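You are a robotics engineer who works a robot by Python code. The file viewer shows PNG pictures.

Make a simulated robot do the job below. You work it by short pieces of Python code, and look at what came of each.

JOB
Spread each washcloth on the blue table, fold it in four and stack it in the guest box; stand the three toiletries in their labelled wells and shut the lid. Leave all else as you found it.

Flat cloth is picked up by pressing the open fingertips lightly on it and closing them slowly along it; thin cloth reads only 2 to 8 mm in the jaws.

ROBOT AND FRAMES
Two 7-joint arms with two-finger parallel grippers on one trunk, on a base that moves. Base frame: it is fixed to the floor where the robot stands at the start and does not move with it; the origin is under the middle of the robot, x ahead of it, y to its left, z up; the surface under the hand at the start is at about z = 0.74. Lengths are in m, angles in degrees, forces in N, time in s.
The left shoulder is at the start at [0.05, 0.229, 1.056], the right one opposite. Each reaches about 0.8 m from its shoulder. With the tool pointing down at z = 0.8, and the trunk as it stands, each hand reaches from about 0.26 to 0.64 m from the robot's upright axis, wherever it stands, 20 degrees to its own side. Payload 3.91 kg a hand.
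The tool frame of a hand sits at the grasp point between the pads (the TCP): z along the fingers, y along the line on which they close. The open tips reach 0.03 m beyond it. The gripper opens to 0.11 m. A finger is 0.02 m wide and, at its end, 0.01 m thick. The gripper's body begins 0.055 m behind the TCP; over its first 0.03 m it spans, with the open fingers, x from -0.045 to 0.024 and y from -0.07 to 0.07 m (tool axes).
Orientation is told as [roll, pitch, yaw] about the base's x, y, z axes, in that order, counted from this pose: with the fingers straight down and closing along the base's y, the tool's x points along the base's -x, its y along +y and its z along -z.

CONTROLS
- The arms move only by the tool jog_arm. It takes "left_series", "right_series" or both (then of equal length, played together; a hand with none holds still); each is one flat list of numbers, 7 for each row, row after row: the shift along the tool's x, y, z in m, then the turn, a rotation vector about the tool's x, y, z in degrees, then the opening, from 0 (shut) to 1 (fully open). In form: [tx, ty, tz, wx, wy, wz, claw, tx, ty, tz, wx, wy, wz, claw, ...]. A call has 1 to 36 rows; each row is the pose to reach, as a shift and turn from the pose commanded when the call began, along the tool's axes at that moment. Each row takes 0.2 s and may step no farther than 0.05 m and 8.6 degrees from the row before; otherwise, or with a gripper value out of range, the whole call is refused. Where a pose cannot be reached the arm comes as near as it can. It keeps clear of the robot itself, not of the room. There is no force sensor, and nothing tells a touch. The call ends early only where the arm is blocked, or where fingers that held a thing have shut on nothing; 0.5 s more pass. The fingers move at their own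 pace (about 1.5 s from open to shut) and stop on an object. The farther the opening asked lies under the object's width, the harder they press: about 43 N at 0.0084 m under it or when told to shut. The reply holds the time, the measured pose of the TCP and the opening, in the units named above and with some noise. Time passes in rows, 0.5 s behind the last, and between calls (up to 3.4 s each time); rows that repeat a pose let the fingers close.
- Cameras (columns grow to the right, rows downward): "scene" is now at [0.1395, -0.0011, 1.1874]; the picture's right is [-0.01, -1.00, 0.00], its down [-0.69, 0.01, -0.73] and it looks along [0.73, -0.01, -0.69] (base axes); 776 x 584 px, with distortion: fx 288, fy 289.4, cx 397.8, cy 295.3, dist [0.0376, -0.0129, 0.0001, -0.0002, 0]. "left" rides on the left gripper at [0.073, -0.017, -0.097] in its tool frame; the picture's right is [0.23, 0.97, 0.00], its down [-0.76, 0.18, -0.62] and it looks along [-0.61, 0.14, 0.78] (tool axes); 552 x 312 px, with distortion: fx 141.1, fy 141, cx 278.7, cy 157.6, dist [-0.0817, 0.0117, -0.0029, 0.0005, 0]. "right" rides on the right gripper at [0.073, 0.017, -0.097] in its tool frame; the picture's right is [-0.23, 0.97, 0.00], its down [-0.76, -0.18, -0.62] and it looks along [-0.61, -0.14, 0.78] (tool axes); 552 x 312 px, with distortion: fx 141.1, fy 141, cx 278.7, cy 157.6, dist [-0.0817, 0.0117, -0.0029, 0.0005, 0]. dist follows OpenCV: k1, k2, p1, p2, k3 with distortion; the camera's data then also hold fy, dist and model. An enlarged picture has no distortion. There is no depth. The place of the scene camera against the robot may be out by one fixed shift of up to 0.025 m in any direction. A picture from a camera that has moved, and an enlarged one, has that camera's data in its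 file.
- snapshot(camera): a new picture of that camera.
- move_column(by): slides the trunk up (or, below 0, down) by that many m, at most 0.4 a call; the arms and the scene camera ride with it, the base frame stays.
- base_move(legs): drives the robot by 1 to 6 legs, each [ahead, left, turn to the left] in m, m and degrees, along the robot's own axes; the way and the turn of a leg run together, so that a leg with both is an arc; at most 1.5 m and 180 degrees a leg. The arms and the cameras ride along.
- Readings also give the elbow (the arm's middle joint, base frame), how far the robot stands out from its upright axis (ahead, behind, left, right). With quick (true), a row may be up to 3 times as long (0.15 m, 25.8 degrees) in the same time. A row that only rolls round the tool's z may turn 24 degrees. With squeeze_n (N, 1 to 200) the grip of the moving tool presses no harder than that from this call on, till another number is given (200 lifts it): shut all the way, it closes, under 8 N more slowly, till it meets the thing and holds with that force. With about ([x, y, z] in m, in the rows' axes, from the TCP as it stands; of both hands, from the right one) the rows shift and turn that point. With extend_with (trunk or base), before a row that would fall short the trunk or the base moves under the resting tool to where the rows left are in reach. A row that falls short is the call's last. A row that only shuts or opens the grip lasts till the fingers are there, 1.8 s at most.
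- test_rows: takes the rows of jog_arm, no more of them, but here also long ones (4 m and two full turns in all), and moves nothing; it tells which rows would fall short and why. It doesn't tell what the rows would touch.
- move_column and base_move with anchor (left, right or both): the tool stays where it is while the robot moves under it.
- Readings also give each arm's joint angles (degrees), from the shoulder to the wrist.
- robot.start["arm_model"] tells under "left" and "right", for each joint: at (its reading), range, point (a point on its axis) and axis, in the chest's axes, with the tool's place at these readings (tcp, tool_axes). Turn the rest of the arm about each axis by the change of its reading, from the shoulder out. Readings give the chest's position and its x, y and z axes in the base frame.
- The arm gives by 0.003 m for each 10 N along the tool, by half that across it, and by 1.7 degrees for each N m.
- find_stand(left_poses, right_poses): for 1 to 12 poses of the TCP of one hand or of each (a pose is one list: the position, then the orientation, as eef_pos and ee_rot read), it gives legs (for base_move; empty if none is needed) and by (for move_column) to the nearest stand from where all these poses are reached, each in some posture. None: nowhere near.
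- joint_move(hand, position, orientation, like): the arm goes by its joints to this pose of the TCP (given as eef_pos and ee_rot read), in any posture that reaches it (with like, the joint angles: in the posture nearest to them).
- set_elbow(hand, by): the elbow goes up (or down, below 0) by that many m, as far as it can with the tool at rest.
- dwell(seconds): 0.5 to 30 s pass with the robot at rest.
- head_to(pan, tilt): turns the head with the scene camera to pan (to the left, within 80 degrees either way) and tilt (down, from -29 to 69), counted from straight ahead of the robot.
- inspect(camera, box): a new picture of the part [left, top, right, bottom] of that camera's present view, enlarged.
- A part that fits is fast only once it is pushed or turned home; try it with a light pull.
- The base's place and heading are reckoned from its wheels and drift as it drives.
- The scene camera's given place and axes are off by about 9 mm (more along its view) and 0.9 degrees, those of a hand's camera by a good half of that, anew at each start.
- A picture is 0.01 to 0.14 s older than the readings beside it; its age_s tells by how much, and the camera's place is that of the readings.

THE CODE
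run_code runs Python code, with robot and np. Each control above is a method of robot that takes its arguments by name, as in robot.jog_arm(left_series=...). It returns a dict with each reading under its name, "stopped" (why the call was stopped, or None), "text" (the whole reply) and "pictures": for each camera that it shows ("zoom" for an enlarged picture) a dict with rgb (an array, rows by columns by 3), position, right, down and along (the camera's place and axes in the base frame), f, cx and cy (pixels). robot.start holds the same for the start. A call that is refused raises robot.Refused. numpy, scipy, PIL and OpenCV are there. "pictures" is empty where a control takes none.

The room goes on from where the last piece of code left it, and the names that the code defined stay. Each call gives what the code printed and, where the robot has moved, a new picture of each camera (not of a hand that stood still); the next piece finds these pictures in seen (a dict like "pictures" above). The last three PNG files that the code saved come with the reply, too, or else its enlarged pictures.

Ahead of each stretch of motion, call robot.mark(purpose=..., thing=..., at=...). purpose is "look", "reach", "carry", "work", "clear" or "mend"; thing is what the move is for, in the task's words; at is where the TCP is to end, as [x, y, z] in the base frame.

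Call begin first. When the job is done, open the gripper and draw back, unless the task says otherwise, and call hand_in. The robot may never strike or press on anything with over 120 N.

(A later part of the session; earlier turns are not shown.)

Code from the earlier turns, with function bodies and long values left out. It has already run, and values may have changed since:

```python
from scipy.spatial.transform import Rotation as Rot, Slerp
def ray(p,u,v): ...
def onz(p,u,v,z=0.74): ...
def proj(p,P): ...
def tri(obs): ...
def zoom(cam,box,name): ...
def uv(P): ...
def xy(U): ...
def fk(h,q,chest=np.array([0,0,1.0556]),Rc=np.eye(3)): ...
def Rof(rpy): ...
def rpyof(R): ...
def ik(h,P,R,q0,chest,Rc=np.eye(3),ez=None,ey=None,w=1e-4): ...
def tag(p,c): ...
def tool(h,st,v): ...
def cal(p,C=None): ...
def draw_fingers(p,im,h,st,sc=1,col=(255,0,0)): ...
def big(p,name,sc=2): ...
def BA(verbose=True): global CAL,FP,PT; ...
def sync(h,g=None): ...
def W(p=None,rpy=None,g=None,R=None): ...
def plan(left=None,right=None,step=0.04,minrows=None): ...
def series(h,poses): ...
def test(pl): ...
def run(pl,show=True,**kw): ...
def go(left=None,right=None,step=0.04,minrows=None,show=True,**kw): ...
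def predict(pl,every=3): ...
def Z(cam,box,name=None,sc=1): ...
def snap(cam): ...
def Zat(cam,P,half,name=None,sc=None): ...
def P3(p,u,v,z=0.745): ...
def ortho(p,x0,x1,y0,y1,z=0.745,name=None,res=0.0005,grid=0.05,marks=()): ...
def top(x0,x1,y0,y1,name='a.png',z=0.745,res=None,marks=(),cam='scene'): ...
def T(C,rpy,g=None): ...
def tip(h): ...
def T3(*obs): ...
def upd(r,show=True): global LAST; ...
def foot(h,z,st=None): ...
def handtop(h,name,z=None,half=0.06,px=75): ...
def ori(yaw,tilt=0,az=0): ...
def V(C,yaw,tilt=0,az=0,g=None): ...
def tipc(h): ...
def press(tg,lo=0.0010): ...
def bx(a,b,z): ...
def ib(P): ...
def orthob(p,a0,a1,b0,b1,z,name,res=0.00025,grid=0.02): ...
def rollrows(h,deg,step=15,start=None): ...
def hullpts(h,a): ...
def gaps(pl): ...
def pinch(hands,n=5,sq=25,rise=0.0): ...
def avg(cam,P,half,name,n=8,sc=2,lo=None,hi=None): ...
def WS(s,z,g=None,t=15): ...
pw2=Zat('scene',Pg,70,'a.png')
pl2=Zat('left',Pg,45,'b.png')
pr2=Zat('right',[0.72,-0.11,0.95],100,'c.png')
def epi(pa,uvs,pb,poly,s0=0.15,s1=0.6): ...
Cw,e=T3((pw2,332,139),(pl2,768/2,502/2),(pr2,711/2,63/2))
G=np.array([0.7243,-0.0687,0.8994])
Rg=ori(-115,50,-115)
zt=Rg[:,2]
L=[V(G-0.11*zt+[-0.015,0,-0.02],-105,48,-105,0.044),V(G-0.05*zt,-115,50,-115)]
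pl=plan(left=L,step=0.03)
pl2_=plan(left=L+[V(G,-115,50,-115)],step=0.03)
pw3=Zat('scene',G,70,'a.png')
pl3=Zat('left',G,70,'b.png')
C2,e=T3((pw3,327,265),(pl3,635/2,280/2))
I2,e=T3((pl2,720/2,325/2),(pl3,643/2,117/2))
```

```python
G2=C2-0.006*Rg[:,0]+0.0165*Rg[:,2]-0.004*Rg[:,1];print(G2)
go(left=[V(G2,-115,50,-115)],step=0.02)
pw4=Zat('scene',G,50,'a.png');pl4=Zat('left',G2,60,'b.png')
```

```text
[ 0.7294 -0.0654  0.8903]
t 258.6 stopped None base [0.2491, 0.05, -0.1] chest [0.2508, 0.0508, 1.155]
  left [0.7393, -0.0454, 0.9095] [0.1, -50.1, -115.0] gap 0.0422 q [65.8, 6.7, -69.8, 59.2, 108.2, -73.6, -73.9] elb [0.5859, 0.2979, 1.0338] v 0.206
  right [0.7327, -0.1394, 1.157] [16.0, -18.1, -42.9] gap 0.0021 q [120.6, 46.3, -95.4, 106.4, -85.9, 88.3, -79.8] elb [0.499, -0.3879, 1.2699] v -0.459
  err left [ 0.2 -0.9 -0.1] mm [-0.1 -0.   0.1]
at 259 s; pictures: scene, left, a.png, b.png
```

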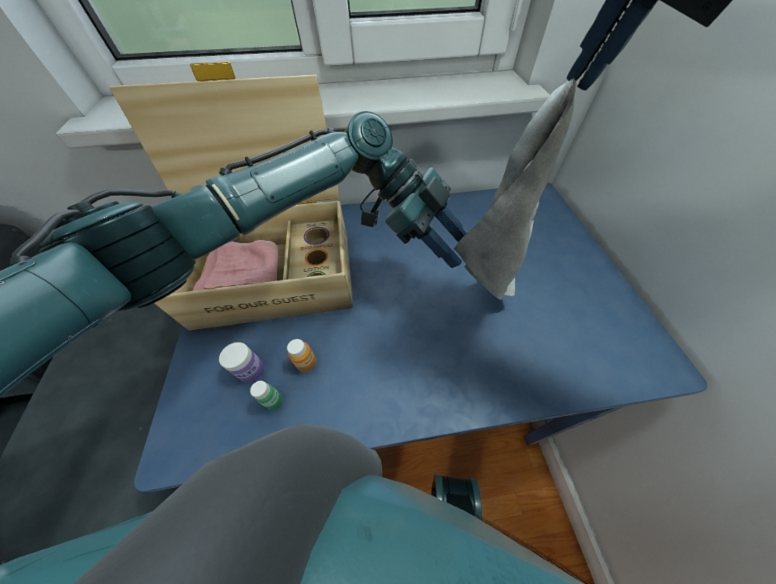

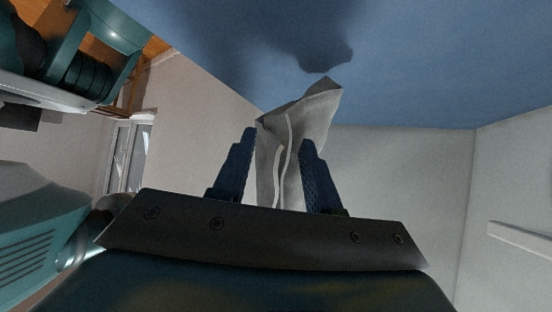

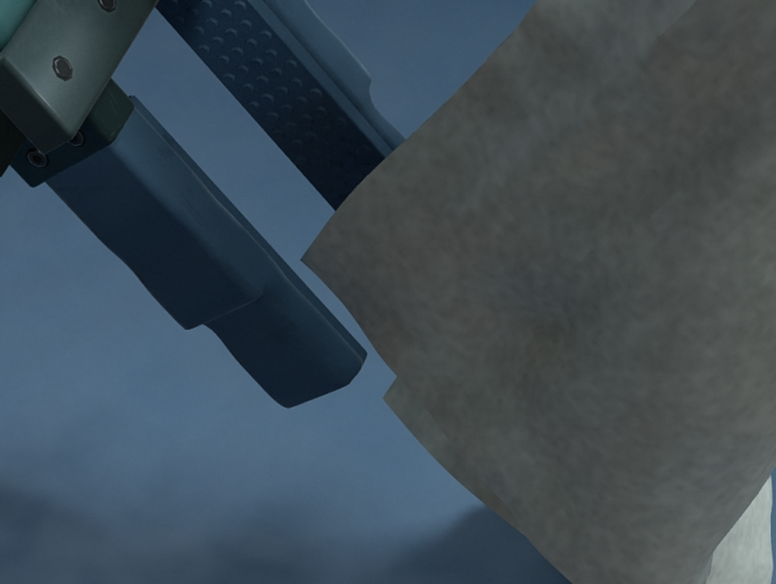

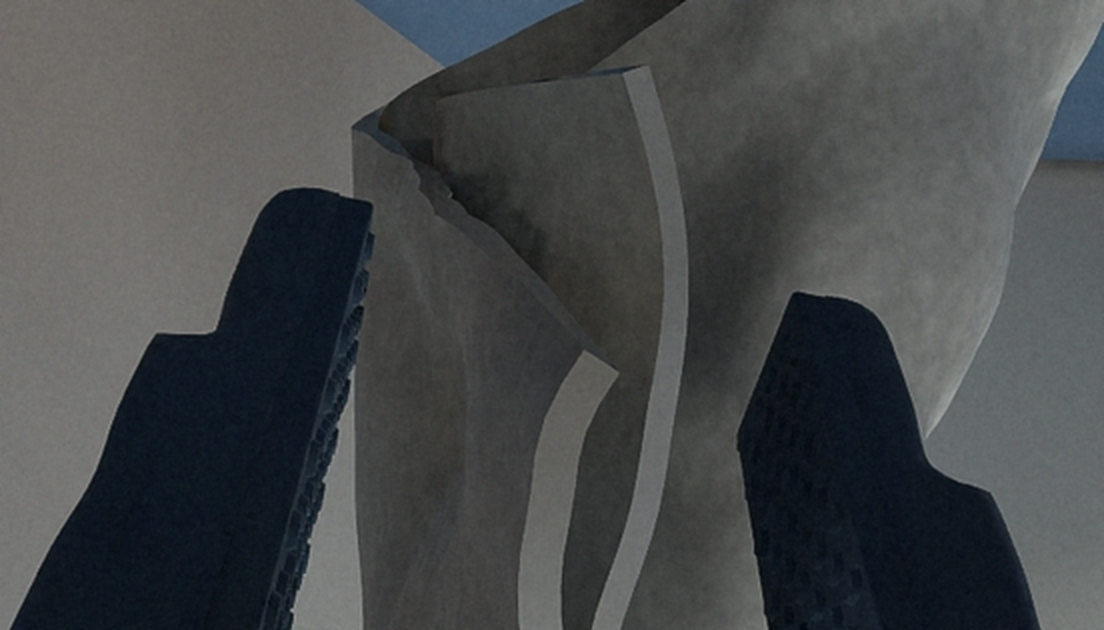

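```python
C3,e=T3((pw4,301,260),(pl4,600/2,360/2));print('outer',C3,e,Rg.T@(C3-tipc('left')))
C3b,e=T3((pl3,635/2,280/2),(pl4,600/2,360/2));print('outer',C3b,e,Rg.T@(C3b-tipc('left')))
pinch(['left'],n=3,sq=18)
pw4=Zat('scene',G,50,'a.png');pl4=Zat('left',G2,60,'b.png')
```

```text
outer [ 0.7382 -0.0517  0.8955] [0.0002, 0.0002] [ 0.0068  0.0016 -0.0163]
outer [ 0.7382 -0.0558  0.8952] [0.001, 0.001] [ 0.0046  0.0033 -0.0132]
t 260.7 stopped None base [0.2491, 0.05, -0.1] chest [0.2508, 0.0508, 1.155]
  left [0.7395, -0.0452, 0.9095] [0.1, -50.0, -115.1] gap 0.0027 q [65.8, 6.7, -69.8, 59.2, 108.2, -73.6, -73.9] elb [0.5859, 0.2979, 1.0338] v 0.206
  right [0.7328, -0.1395, 1.157] [16.0, -18.1, -42.9] gap 0.0021 q [120.6, 46.3, -95.4, 106.4, -85.9, 88.3, -79.8] elb [0.499, -0.3879, 1.2699] v -0.459
  err left [ 0.4 -0.7 -0.1] mm [-0.  -0.1 -0. ]
at 261 s; pictures: scene, left, a.png, b.png
```

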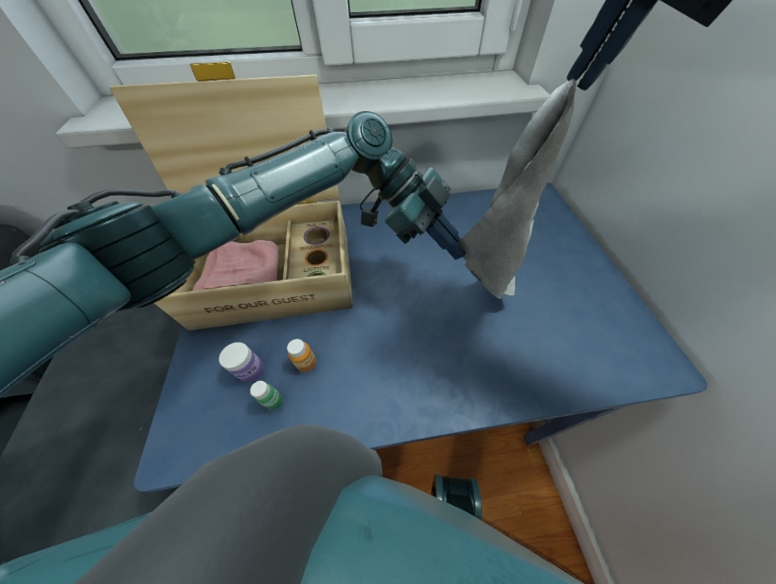

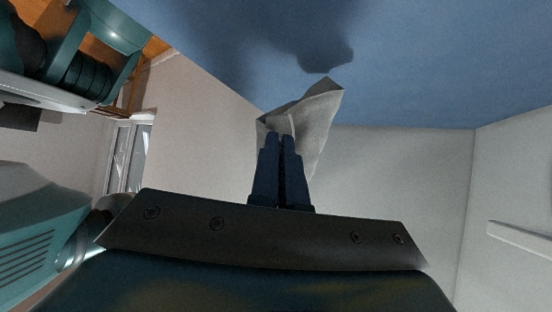

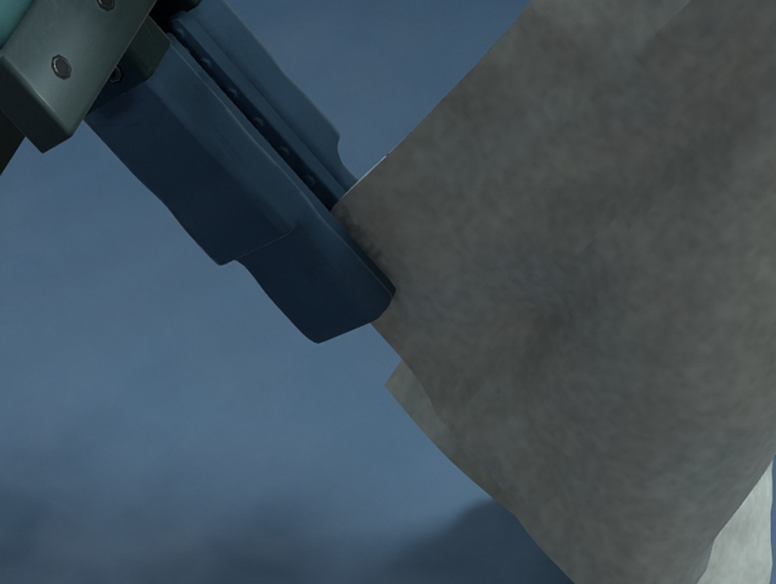

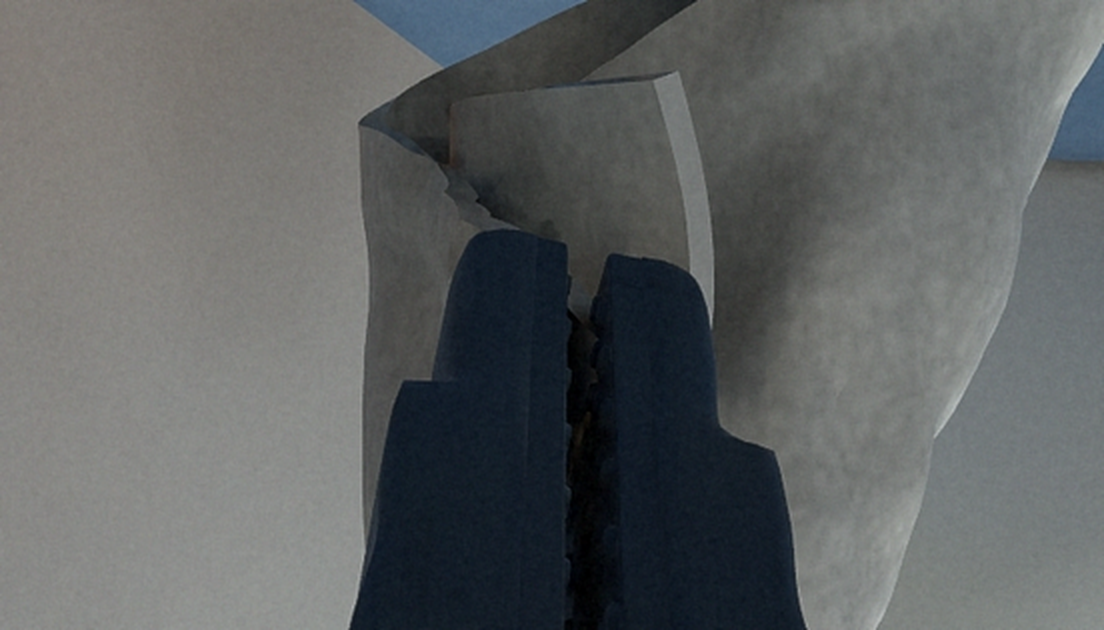

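```python
tl,tr=tipc('left'),tipc('right');m0=(tl+tr)/2;d0=tr-tl;L0=np.linalg.norm(d0);a0=np.arctan2(d0[2],-d0[1]);print(L0,np.degrees(a0))
m1=np.array([0.80,-0.070,1.058]);L=[];Rr=[]
for s in(0.25,0.5,0.75,1.0):
    a=a0*(1-s);ln=L0-0.010*min(1,2*s);d=np.array([d0[0]*(1-s),-ln*np.cos(a),ln*np.sin(a)]);m=m0+(m1-m0)*np.array([s,s,min(1,s*1.3)])
    L.append(V(m-d/2,-115+25*s,50*(1-s)-2*s,-115+25*s));Rr.append(V(m+d/2,-40+22*s,24,0))
pl=plan(left=L,right=Rr,step=0.035);test(pl);gaps(pl);predict(pl,3)
```

```text
0.25086563621550784 72.92903867991605
12 rows: every row is in reach
min gap 0.127 tip dist [0.249 0.247 0.246 0.244 0.243 0.241 0.241 0.241 0.241 0.239 0.239 0.241]
left 2 [ 0.753 -0.006  0.949] [ 74.  13. -74.  70. 102. -75. -58.] e0.000 [0.597 0.331 1.076] v0.237
left 5 [0.768 0.022 0.997] [ 84.  14. -77.  72.  97. -82. -46.] e0.000 [0.605 0.335 1.126] v0.239
left 8 [0.783 0.042 1.049] [ 93.  10. -80.  66.  96. -93. -39.] e0.000 [0.609 0.313 1.177] v0.217
left 11 [0.8   0.049 1.088] [ 101.    0.  -84.   52.   94. -103.  -38.] e0.000 [0.605 0.263 1.216] v0.168
right 2 [ 0.747 -0.166  1.153] [120.  49. -96. 104. -87.  88. -91.] e0.000 [ 0.492 -0.399  1.261] v-0.469
right 5 [ 0.76  -0.183  1.14 ] [118.  51. -97. 102. -88.  86. -99.] e0.000 [ 0.49  -0.405  1.252] v-0.475
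right 8 [ 0.774 -0.193  1.122] [ 116.   51.  -98.  101.  -90.   83. -107.] e0.000 [ 0.492 -0.407  1.243] v-0.476
right 11 [ 0.788 -0.19   1.085] [ 112.   50. -100.  100.  -93.   79. -112.] e0.000 [ 0.501 -0.404  1.231] v-0.475
at 261 s; pictures: scene
```

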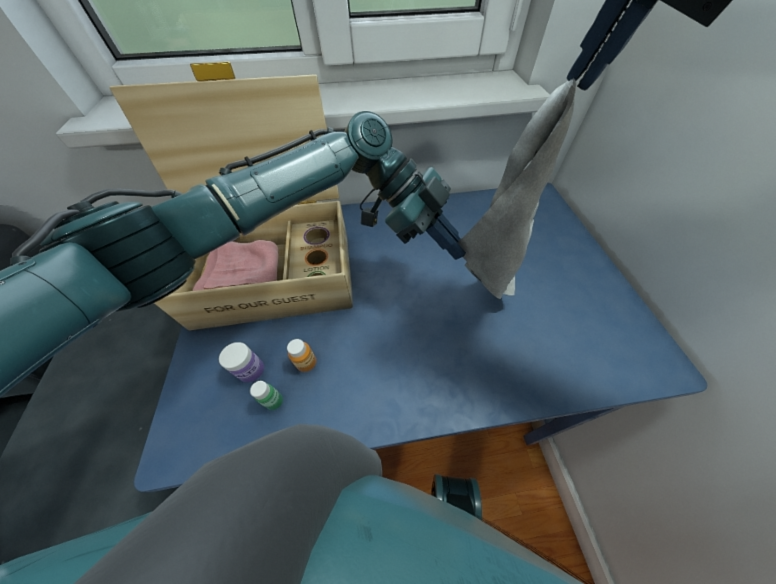

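```python
for i,s in enumerate((0.25,0.5,0.75,1.0)):
    C=L[i]['p']+L[i]['R']@[0,0,0.03];R=Rot.from_rotvec([0,-np.radians(14*s),0]).as_matrix()@L[i]['R'];L[i]=W(C-R@[0,0,0.03],R=R)
pl=plan(left=L,right=Rr,step=0.035);print(L[-1]['R'][:,2])
robot.mark(purpose='work',thing='white washcloth: open it out between both hands',at=L[-1]['p'].round(3).tolist())
run(pl)
pw2=Zat('scene',[0.80,-0.07,0.93],150,'c.png')
```

```text
[ 0.2418  0.0349 -0.9697]
t 263.5 stopped None base [0.2491, 0.05, -0.1] chest [0.2509, 0.0508, 1.1555]
  left [0.7935, 0.0485, 1.087] [14.1, 2.2, -89.2] gap 0.0029 q [101.0, 7.3, -84.5, 71.0, 84.4, -95.9, -26.5] elb [0.604, 0.2999, 1.2161] v 0.205
  right [0.7881, -0.1901, 1.0852] [7.6, -22.9, -19.6] gap 0.0021 q [111.7, 50.1, -100.1, 100.1, -93.8, 78.9, -111.4] elb [0.501, -0.4029, 1.2309] v -0.474
  err left [ 0.8 -0.9 -0.1] mm [ 0.3 -0.1  0.3]
  err right [ 0.3  0.3 -0.2] mm [-0.3 -0.1 -0.1]
at 264 s; pictures: scene, right, left, c.png
```

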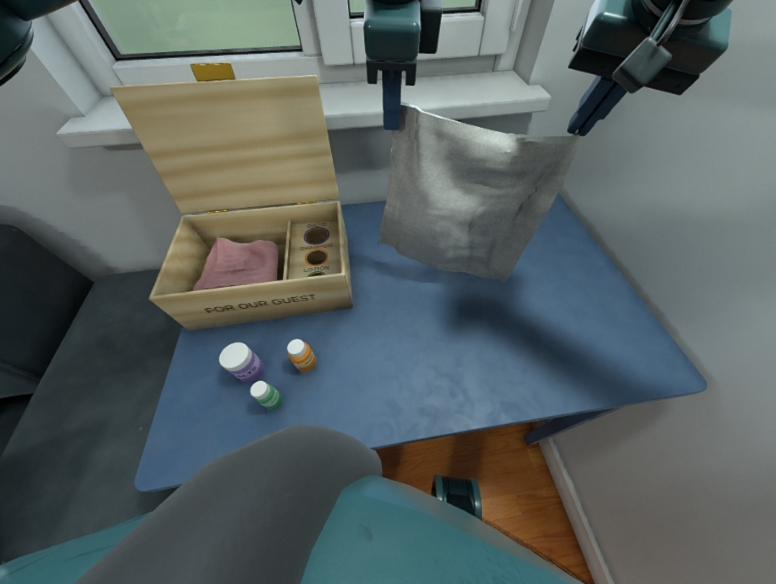

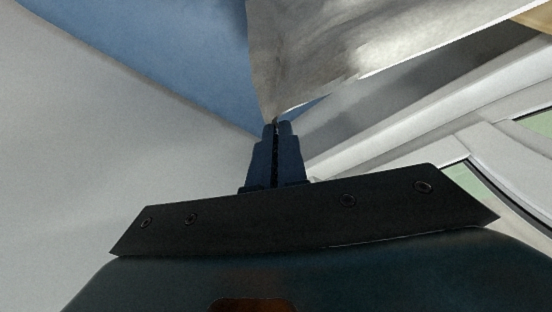

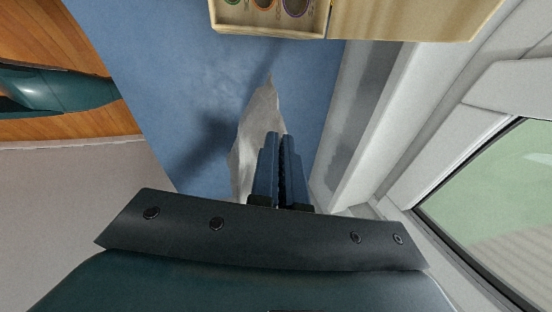

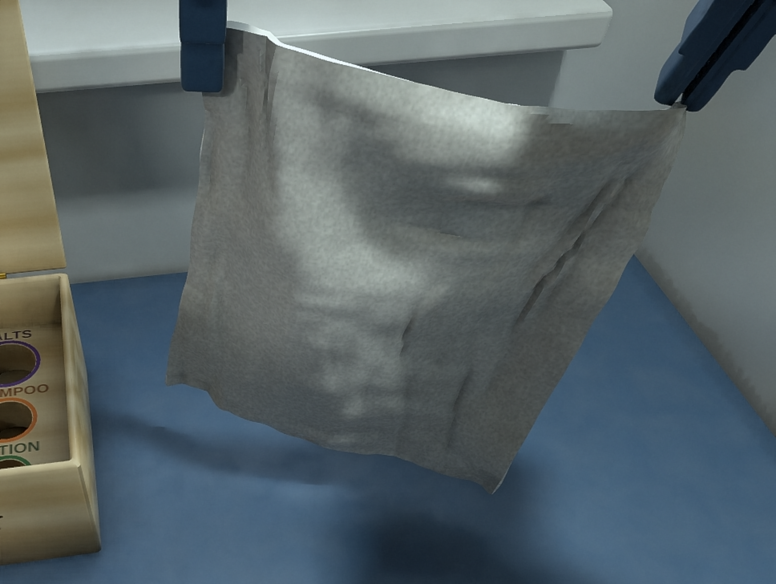

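```python
xz=[(0.862,1.03),(0.835,0.972),(0.725,0.875),(0.612,0.778),(0.562,0.752)]
L=[V([x,0.047,z],-90,20,0) for x,z in xz]
Rr=[V([x-dx,-0.196,z+dz],-15,t,0) for (x,z),dx,dz,t in zip(xz,(0,0.004,0.010,0.014,0.015),(0.012,0.012,0.010,0.006,0.004),(26,26,22,16,12))]
pl=plan(left=L,right=Rr,step=[0.035,0.035,0.04,0.035,0.022]);test(pl);gaps(pl);predict(pl,3)
```

```text
16 rows: every row is in reach
min gap 0.136 tip dist [0.242 0.243 0.243 0.243 0.243 0.243 0.243 0.243 0.243 0.243 0.243 0.243 0.243 0.243 0.243 0.243]
left 2 [0.843 0.047 1.031] [ 95.   6. -88.  66.  77. -84. -30.] e0.000 [0.609 0.295 1.186] v0.199
left 5 [0.773 0.047 0.949] [ 89.  13. -93.  87.  69. -81. -14.] e0.000 [0.607 0.329 1.147] v0.234
left 8 [0.69  0.047 0.881] [ 82.  15. -99. 103.  60. -81.   2.] e0.000 [0.602 0.342 1.111] v0.247
left 11 [0.622 0.047 0.82 ] [  75.   14. -106.  111.   49.  -82.   15.] e0.000 [0.594 0.337 1.071] v0.243
left 14 [0.563 0.047 0.786] [  69.   12. -111.  115.   41.  -85.   24.] e0.000 [0.585 0.325 1.039] v0.233
left 15 [0.552 0.047 0.78 ] [  68.   11. -112.  116.   40.  -86.   25.] e0.000 [0.583 0.322 1.033] v0.230
right 2 [ 0.838 -0.196  1.043] [ 106.   46. -102.   91.  -98.   71. -118.] e0.000 [ 0.523 -0.388  1.214] v-0.462
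right 5 [ 0.764 -0.196  0.96 ] [ 100.   55. -107.  109. -109.   66. -105.] e0.000 [ 0.493 -0.421  1.184] v-0.491
right 8 [ 0.679 -0.196  0.89 ] [  93.   62. -112.  124. -120.   65.  -94.] e0.000 [ 0.464 -0.443  1.158] v-0.508
right 11 [ 0.61  -0.196  0.827] [  85.   64. -118.  130. -133.   63.  -86.] e0.000 [ 0.45  -0.45   1.132] v-0.513
right 14 [ 0.552 -0.196  0.791] [  78.   66. -122.  134. -140.   63.  -80.] e0.000 [ 0.44  -0.453  1.115] v-0.515
right 15 [ 0.541 -0.196  0.785] [  77.   66. -123.  135. -142.   63.  -79.] e0.000 [ 0.438 -0.454  1.112] v-0.515
at 267 s; pictures: scene
```

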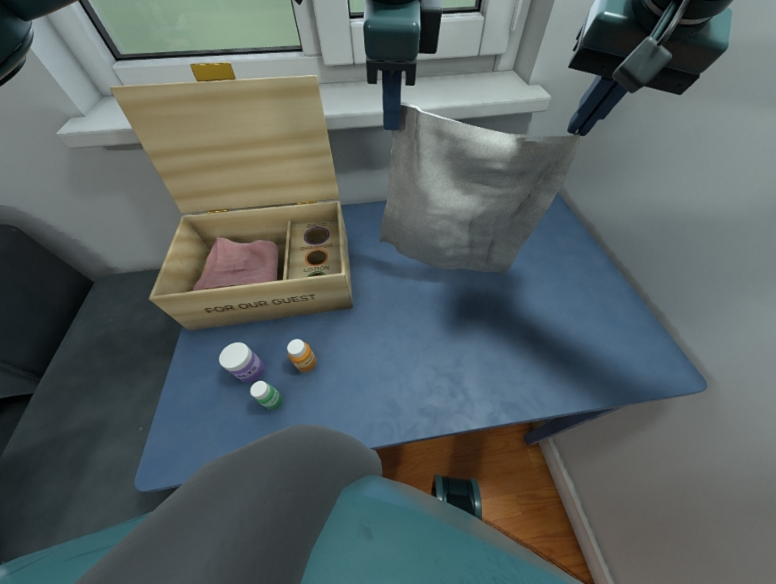

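```python
robot.mark(purpose='work',thing='white washcloth: spread it on the table',at=L[-1]['p'].round(3).tolist())
run(pl)
q=top(0.48,0.92,-0.30,0.14,'c.png')
```

```text
t 270.4 stopped None base [0.2491, 0.05, -0.1] chest [0.2509, 0.0509, 1.1556]
  left [0.5518, 0.0463, 0.7803] [19.7, -0.2, -89.7] gap 0.0029 q [68.4, 11.0, -112.4, 115.9, 40.3, -85.4, 25.8] elb [0.5842, 0.3209, 1.0349] v 0.229
  right [0.5418, -0.1951, 0.7845] [3.2, -11.5, -15.3] gap 0.0021 q [77.5, 65.3, -123.4, 134.3, -141.5, 62.4, -79.1] elb [0.4397, -0.453, 1.1129] v -0.514
  err left [ 0.1 -0.7  0.1] mm [-0.2  0.3  0.3]
  err right [ 1.   0.9 -0.8] mm [0.1 0.1 0. ]
at 270 s; pictures: scene, right, left, c.png
```

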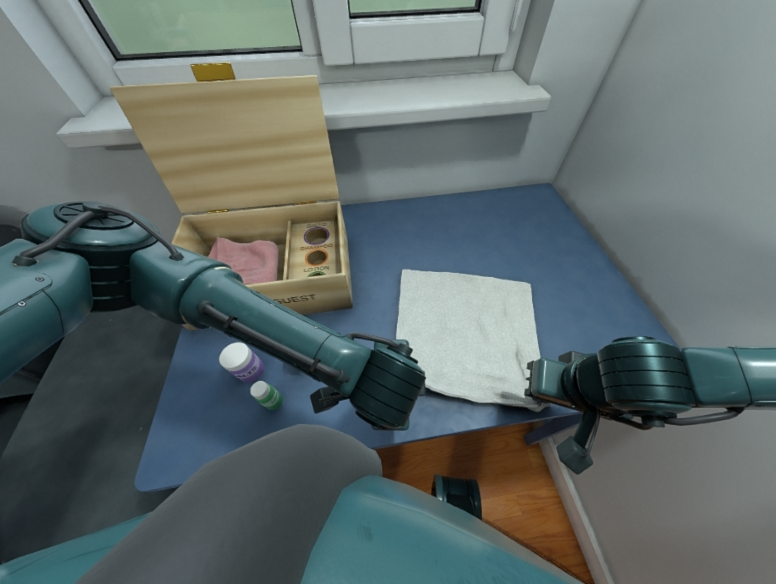

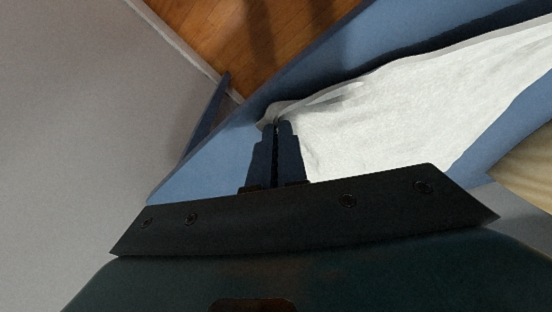

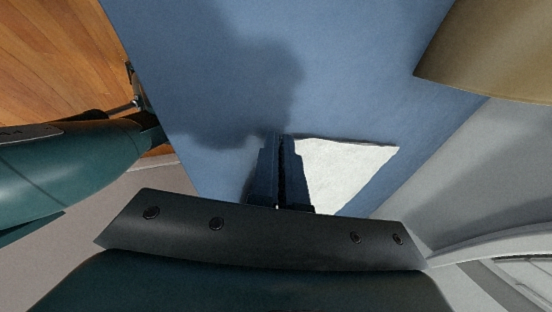

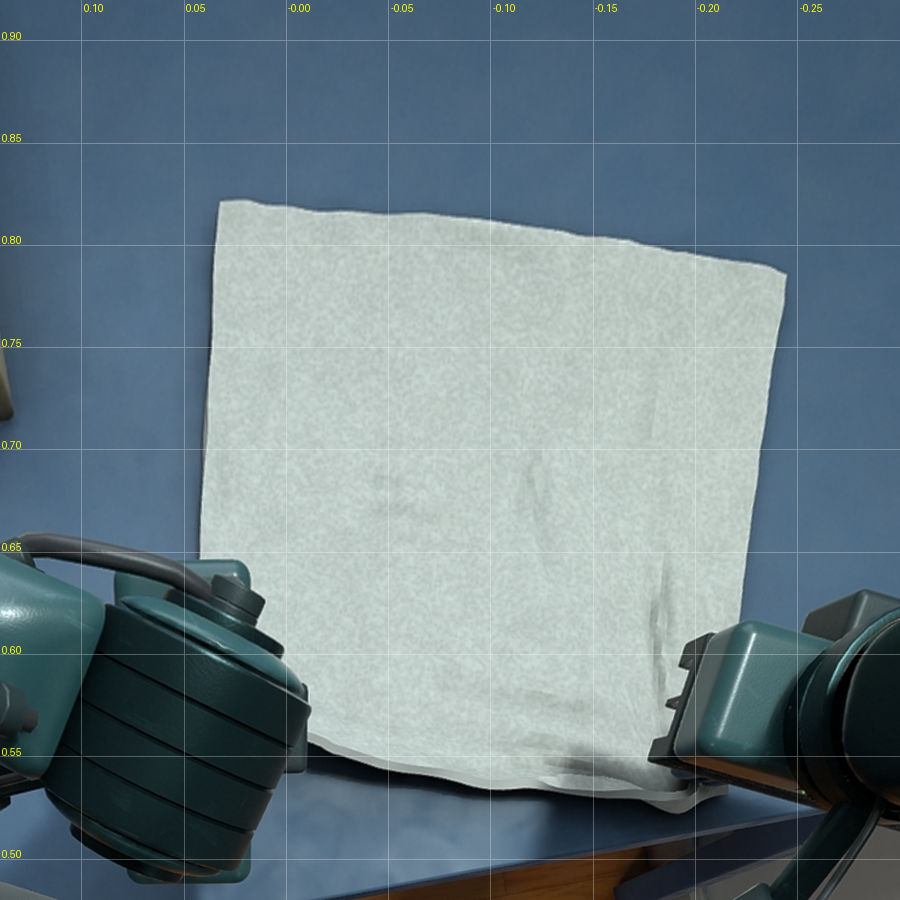

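```python
pa=Zat('right',tipc('right'),50,'a.png');pb=Zat('scene',[0.54,-0.19,0.75],40,'b.png');pc=Zat('left',tipc('left'),60,'c.png')
```

```text
at 270 s; pictures: a.png, b.png, c.png
```

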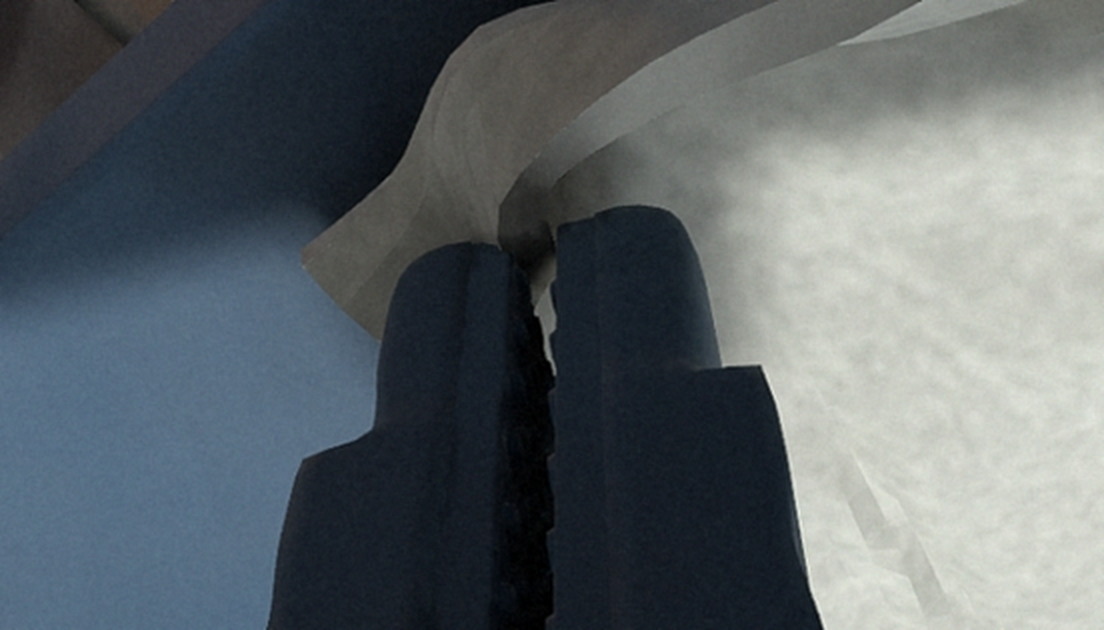

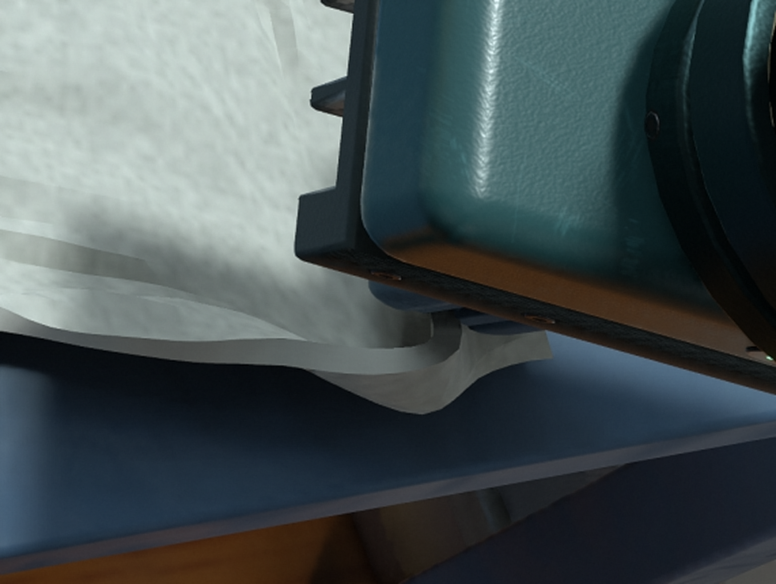

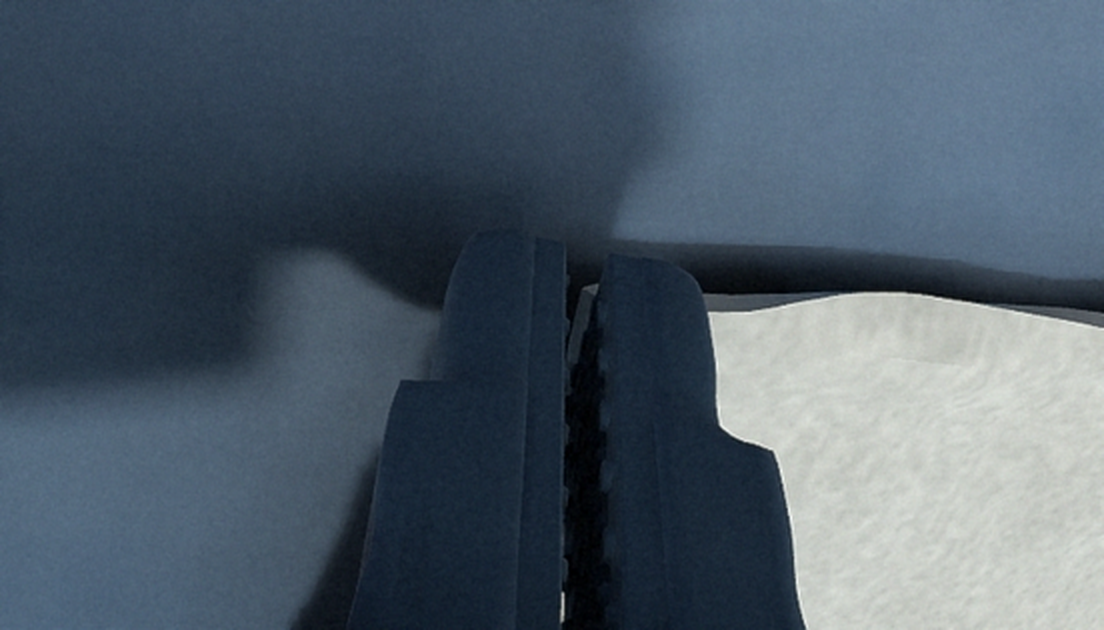

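```python
Rr=[V([0.533,-0.203,0.757],-15,10,0),V([0.519,-0.207,0.754],-15,8,0)]
pl=plan(right=Rr,step=0.016);test(pl);predict(pl,1)
run(pl)
robot.mark(purpose='clear',thing='white washcloth',at=[0.53,-0.21,0.81])
go(left=[W(g=0.035)],right=[W(g=0.035)],minrows=1)
pa=Zat('right',tipc('right'),70,'a.png');pb=Zat('scene',[0.54,-0.19,0.75],40,'b.png');pc=Zat('left',tipc('left'),70,'c.png')
```

```text
2 rows: every row is in reach
right 0 [ 0.528 -0.203  0.787] [  78.   68. -124.  136. -140.   62.  -81.] e0.000 [ 0.428 -0.459  1.117] v-0.518
right 1 [ 0.515 -0.207  0.784] [  78.   69. -125.  136. -139.   62.  -82.] e0.000 [ 0.422 -0.462  1.117] v-0.520
t 271.3 stopped None base [0.2491, 0.05, -0.1] chest [0.2509, 0.051, 1.1554]
  left [0.5514, 0.0454, 0.7805] [19.6, -0.3, -89.9] gap 0.003 q [69.3, 10.5, -113.1, 115.9, 41.0, -84.7, 26.4] elb [0.5859, 0.319, 1.0391] v 0.227
  right [0.516, -0.2043, 0.7833] [2.5, -8.0, -15.4] gap 0.0021 q [75.3, 69.2, -122.7, 136.4, -139.6, 62.7, -82.2] elb [0.4201, -0.4619, 1.1131] v -0.520
  err right [ 1.2  2.7 -0.4] mm [ 0.3 -0.4 -0.2]
t 272.0 stopped None base [0.2491, 0.05, -0.1] chest [0.2509, 0.0509, 1.1554]
  left [0.5519, 0.0463, 0.7803] [19.8, -0.1, -90.0] gap 0.035 q [69.3, 10.6, -113.2, 115.9, 40.9, -84.9, 26.3] elb [0.5859, 0.319, 1.0391] v 0.227
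  right [0.5159, -0.2065, 0.7831] [2.0, -8.1, -15.4] gap 0.035 q [75.4, 69.2, -122.8, 136.4, -139.7, 63.2, -82.2] elb [0.4201, -0.4619, 1.1131] v -0.520
  err left [ 0.2 -0.7  0.1] mm [-0.1  0.2 -0. ]
  err right [ 1.1  0.5 -0.6] mm [-0.2 -0.3 -0.3]
at 272 s; pictures: scene, right, left, a.png, b.png, c.png
```

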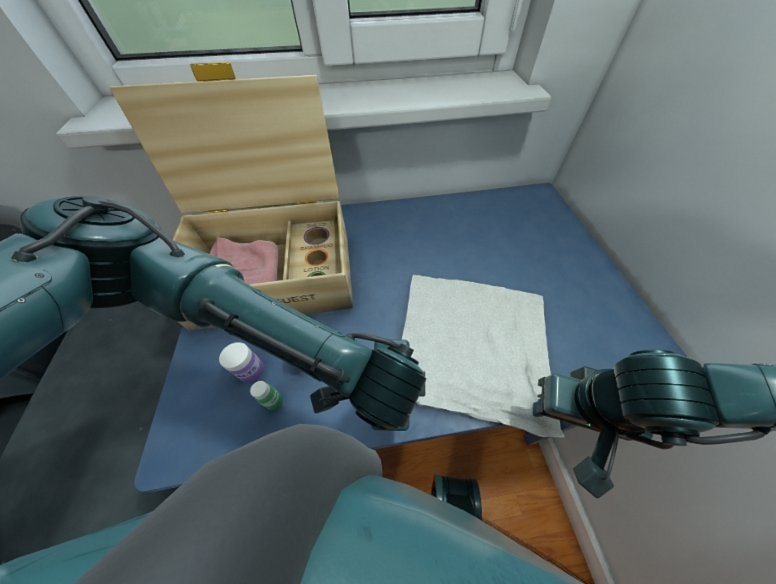

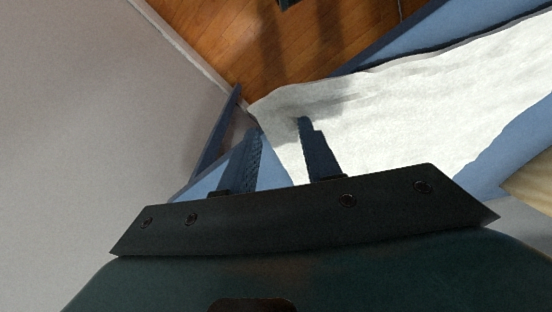

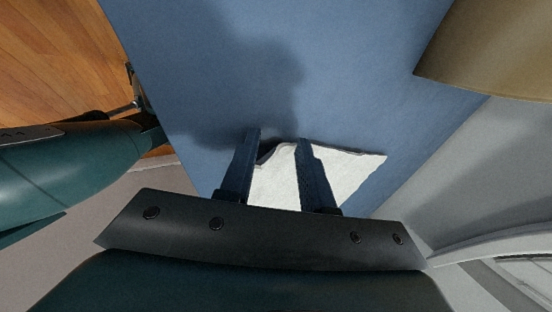

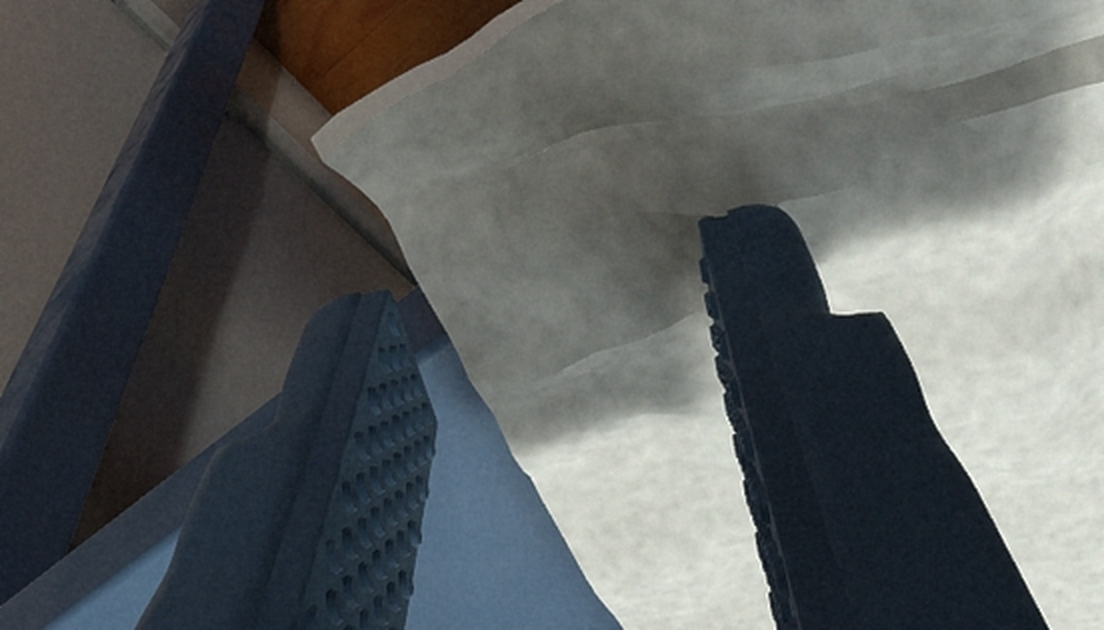

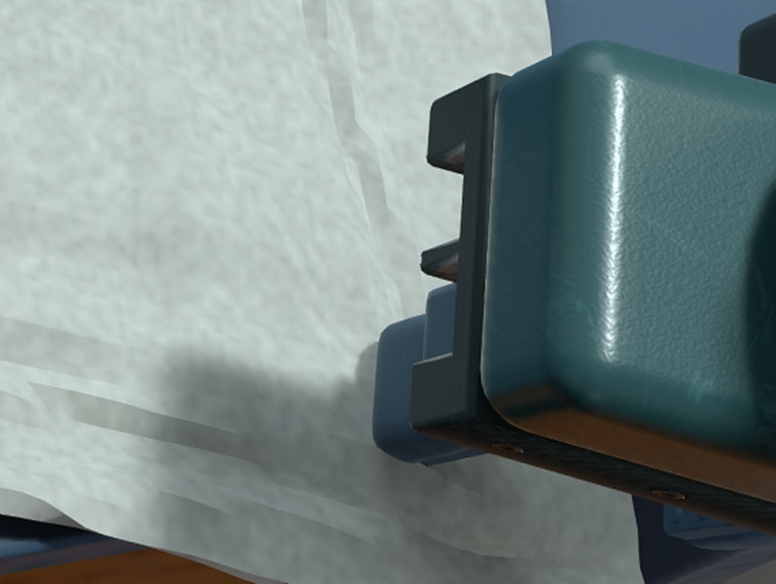

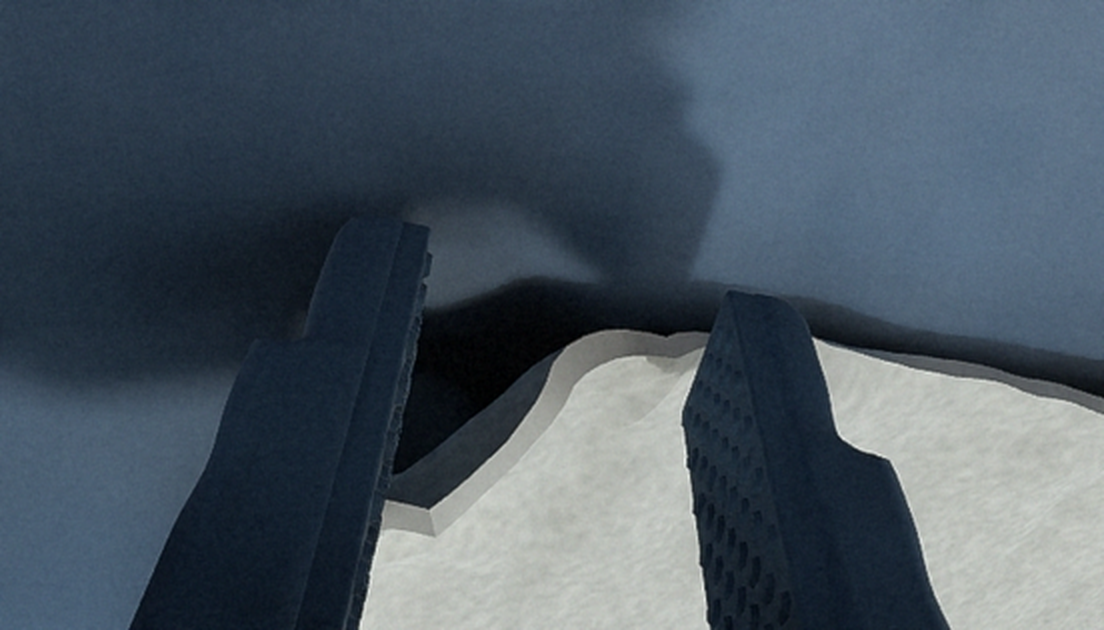

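```python
q=top(0.44,0.88,-0.32,0.12,'c.png')
```

```text
at 272 s; pictures: c.png
```

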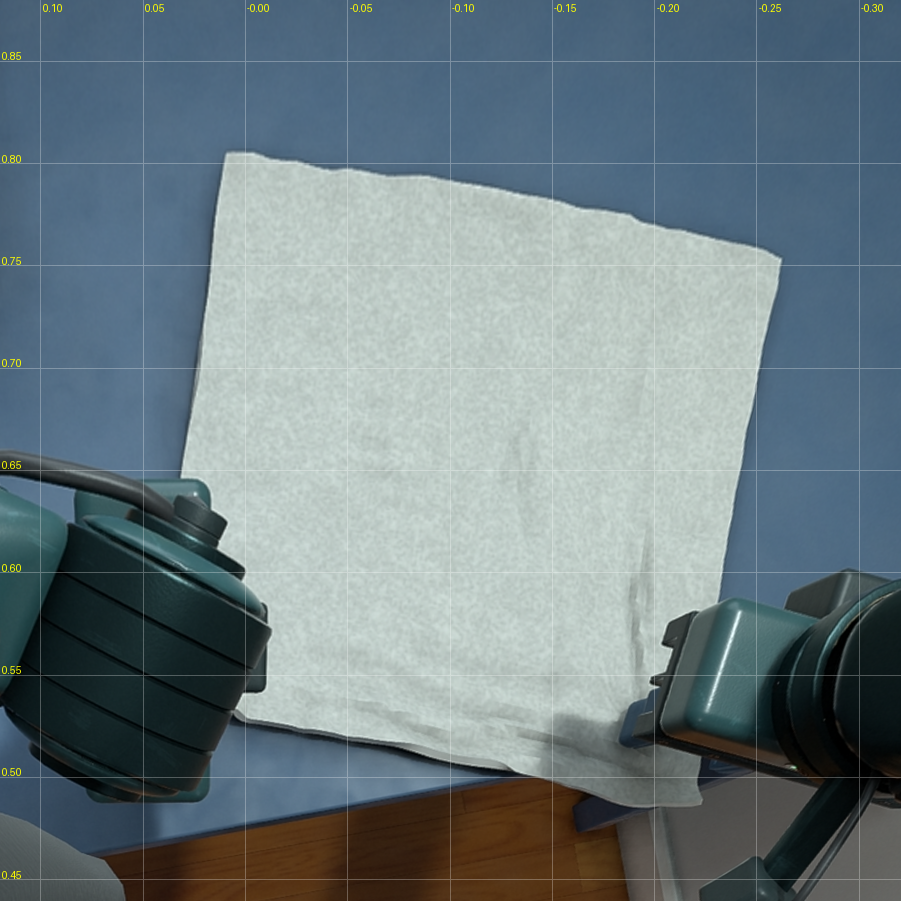

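```python
gl=np.array([0.7846,-0.0026]);gr=np.array([0.7388,-0.246])
L=[V([0.560,0.049,0.795],-90,18,0),V([0.66,0.03,0.83],-95,10,0),V([0.76,0.003,0.805],-100,2,0),V([*gl,0.768],-100.5)]
Rr=[V([0.525,-0.21,0.795],-22,7,0),V([0.62,-0.225,0.83],-58,4,0),V([0.715,-0.243,0.805],-92,0,0),V([*gr,0.771],-101)]
pl=plan(left=L,right=Rr,step=[0.03,0.04,0.04,0.025]);test(pl);gaps(pl);predict(pl,4)
robot.mark(purpose='reach',thing='white washcloth: far corners',at=[0.785,-0.003,0.769])
run(pl)
handtop('left','a.png');handtop('right','b.png');q=top(0.44,0.88,-0.32,0.12,'c.png')
```

```text
16 rows: every row is in reach
min gap 0.137 tip dist [0.259 0.261 0.262 0.262 0.261 0.26  0.259 0.258 0.257 0.256 0.255 0.253 0.252 0.25  0.249 0.248]
left 3 [0.57  0.046 0.842] [  76.   13. -104.  119.   55.  -87.   19.] e0.000 [0.596 0.332 1.076] v0.238
left 7 [0.655 0.03  0.86 ] [ 79.  12. -98. 100.  67. -82.  -4.] e0.000 [0.602 0.326 1.095] v0.231
left 11 [0.727 0.011 0.848] [ 78.   5. -96.  76.  76. -79. -26.] e0.000 [0.604 0.287 1.089] v0.192
left 15 [ 0.785 -0.003  0.798] [ 73.  -9. -95.  41.  80. -76. -49.] e0.000 [0.59  0.214 1.064] v0.122
right 3 [ 0.544 -0.214  0.843] [  84.   74. -115.  138. -121.   69.  -76.] e0.000 [ 0.406 -0.47   1.137] v-0.526
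right 7 [ 0.618 -0.225  0.86 ] [  87.   67. -109.  123. -107.   71.  -63.] e0.000 [ 0.438 -0.457  1.143] v-0.518
right 11 [ 0.685 -0.238  0.848] [  86.   59. -107.  105.  -98.   71.  -51.] e0.000 [ 0.477 -0.434  1.137] v-0.501
right 15 [ 0.739 -0.246  0.801] [  80.   50. -106.   86.  -95.   66.  -40.] e0.000 [ 0.512 -0.402  1.113] v-0.475
t 276.0 stopped None base [0.2491, 0.05, -0.1] chest [0.2507, 0.0511, 1.1551]
  left [0.7848, -0.0033, 0.7976] [-0.3, -0.2, -100.3] gap 0.035 q [72.4, -9.1, -93.8, 40.4, 79.6, -76.4, -49.0] elb [0.5889, 0.2119, 1.0621] v 0.120
  right [0.7398, -0.2455, 0.8004] [0.2, 0.1, -101.1] gap 0.035 q [79.1, 49.8, -104.3, 86.2, -96.2, 66.8, -40.2] elb [0.511, -0.4019, 1.1089] v -0.475
  err left [ 0.2 -0.7 -0.4] mm [-0.1  0.3  0.2]
  err right [ 1.   0.5 -0.6] mm [ 0.1 -0.2 -0.1]
at 276 s; pictures: scene, right, left, a.png, b.png, c.png
```

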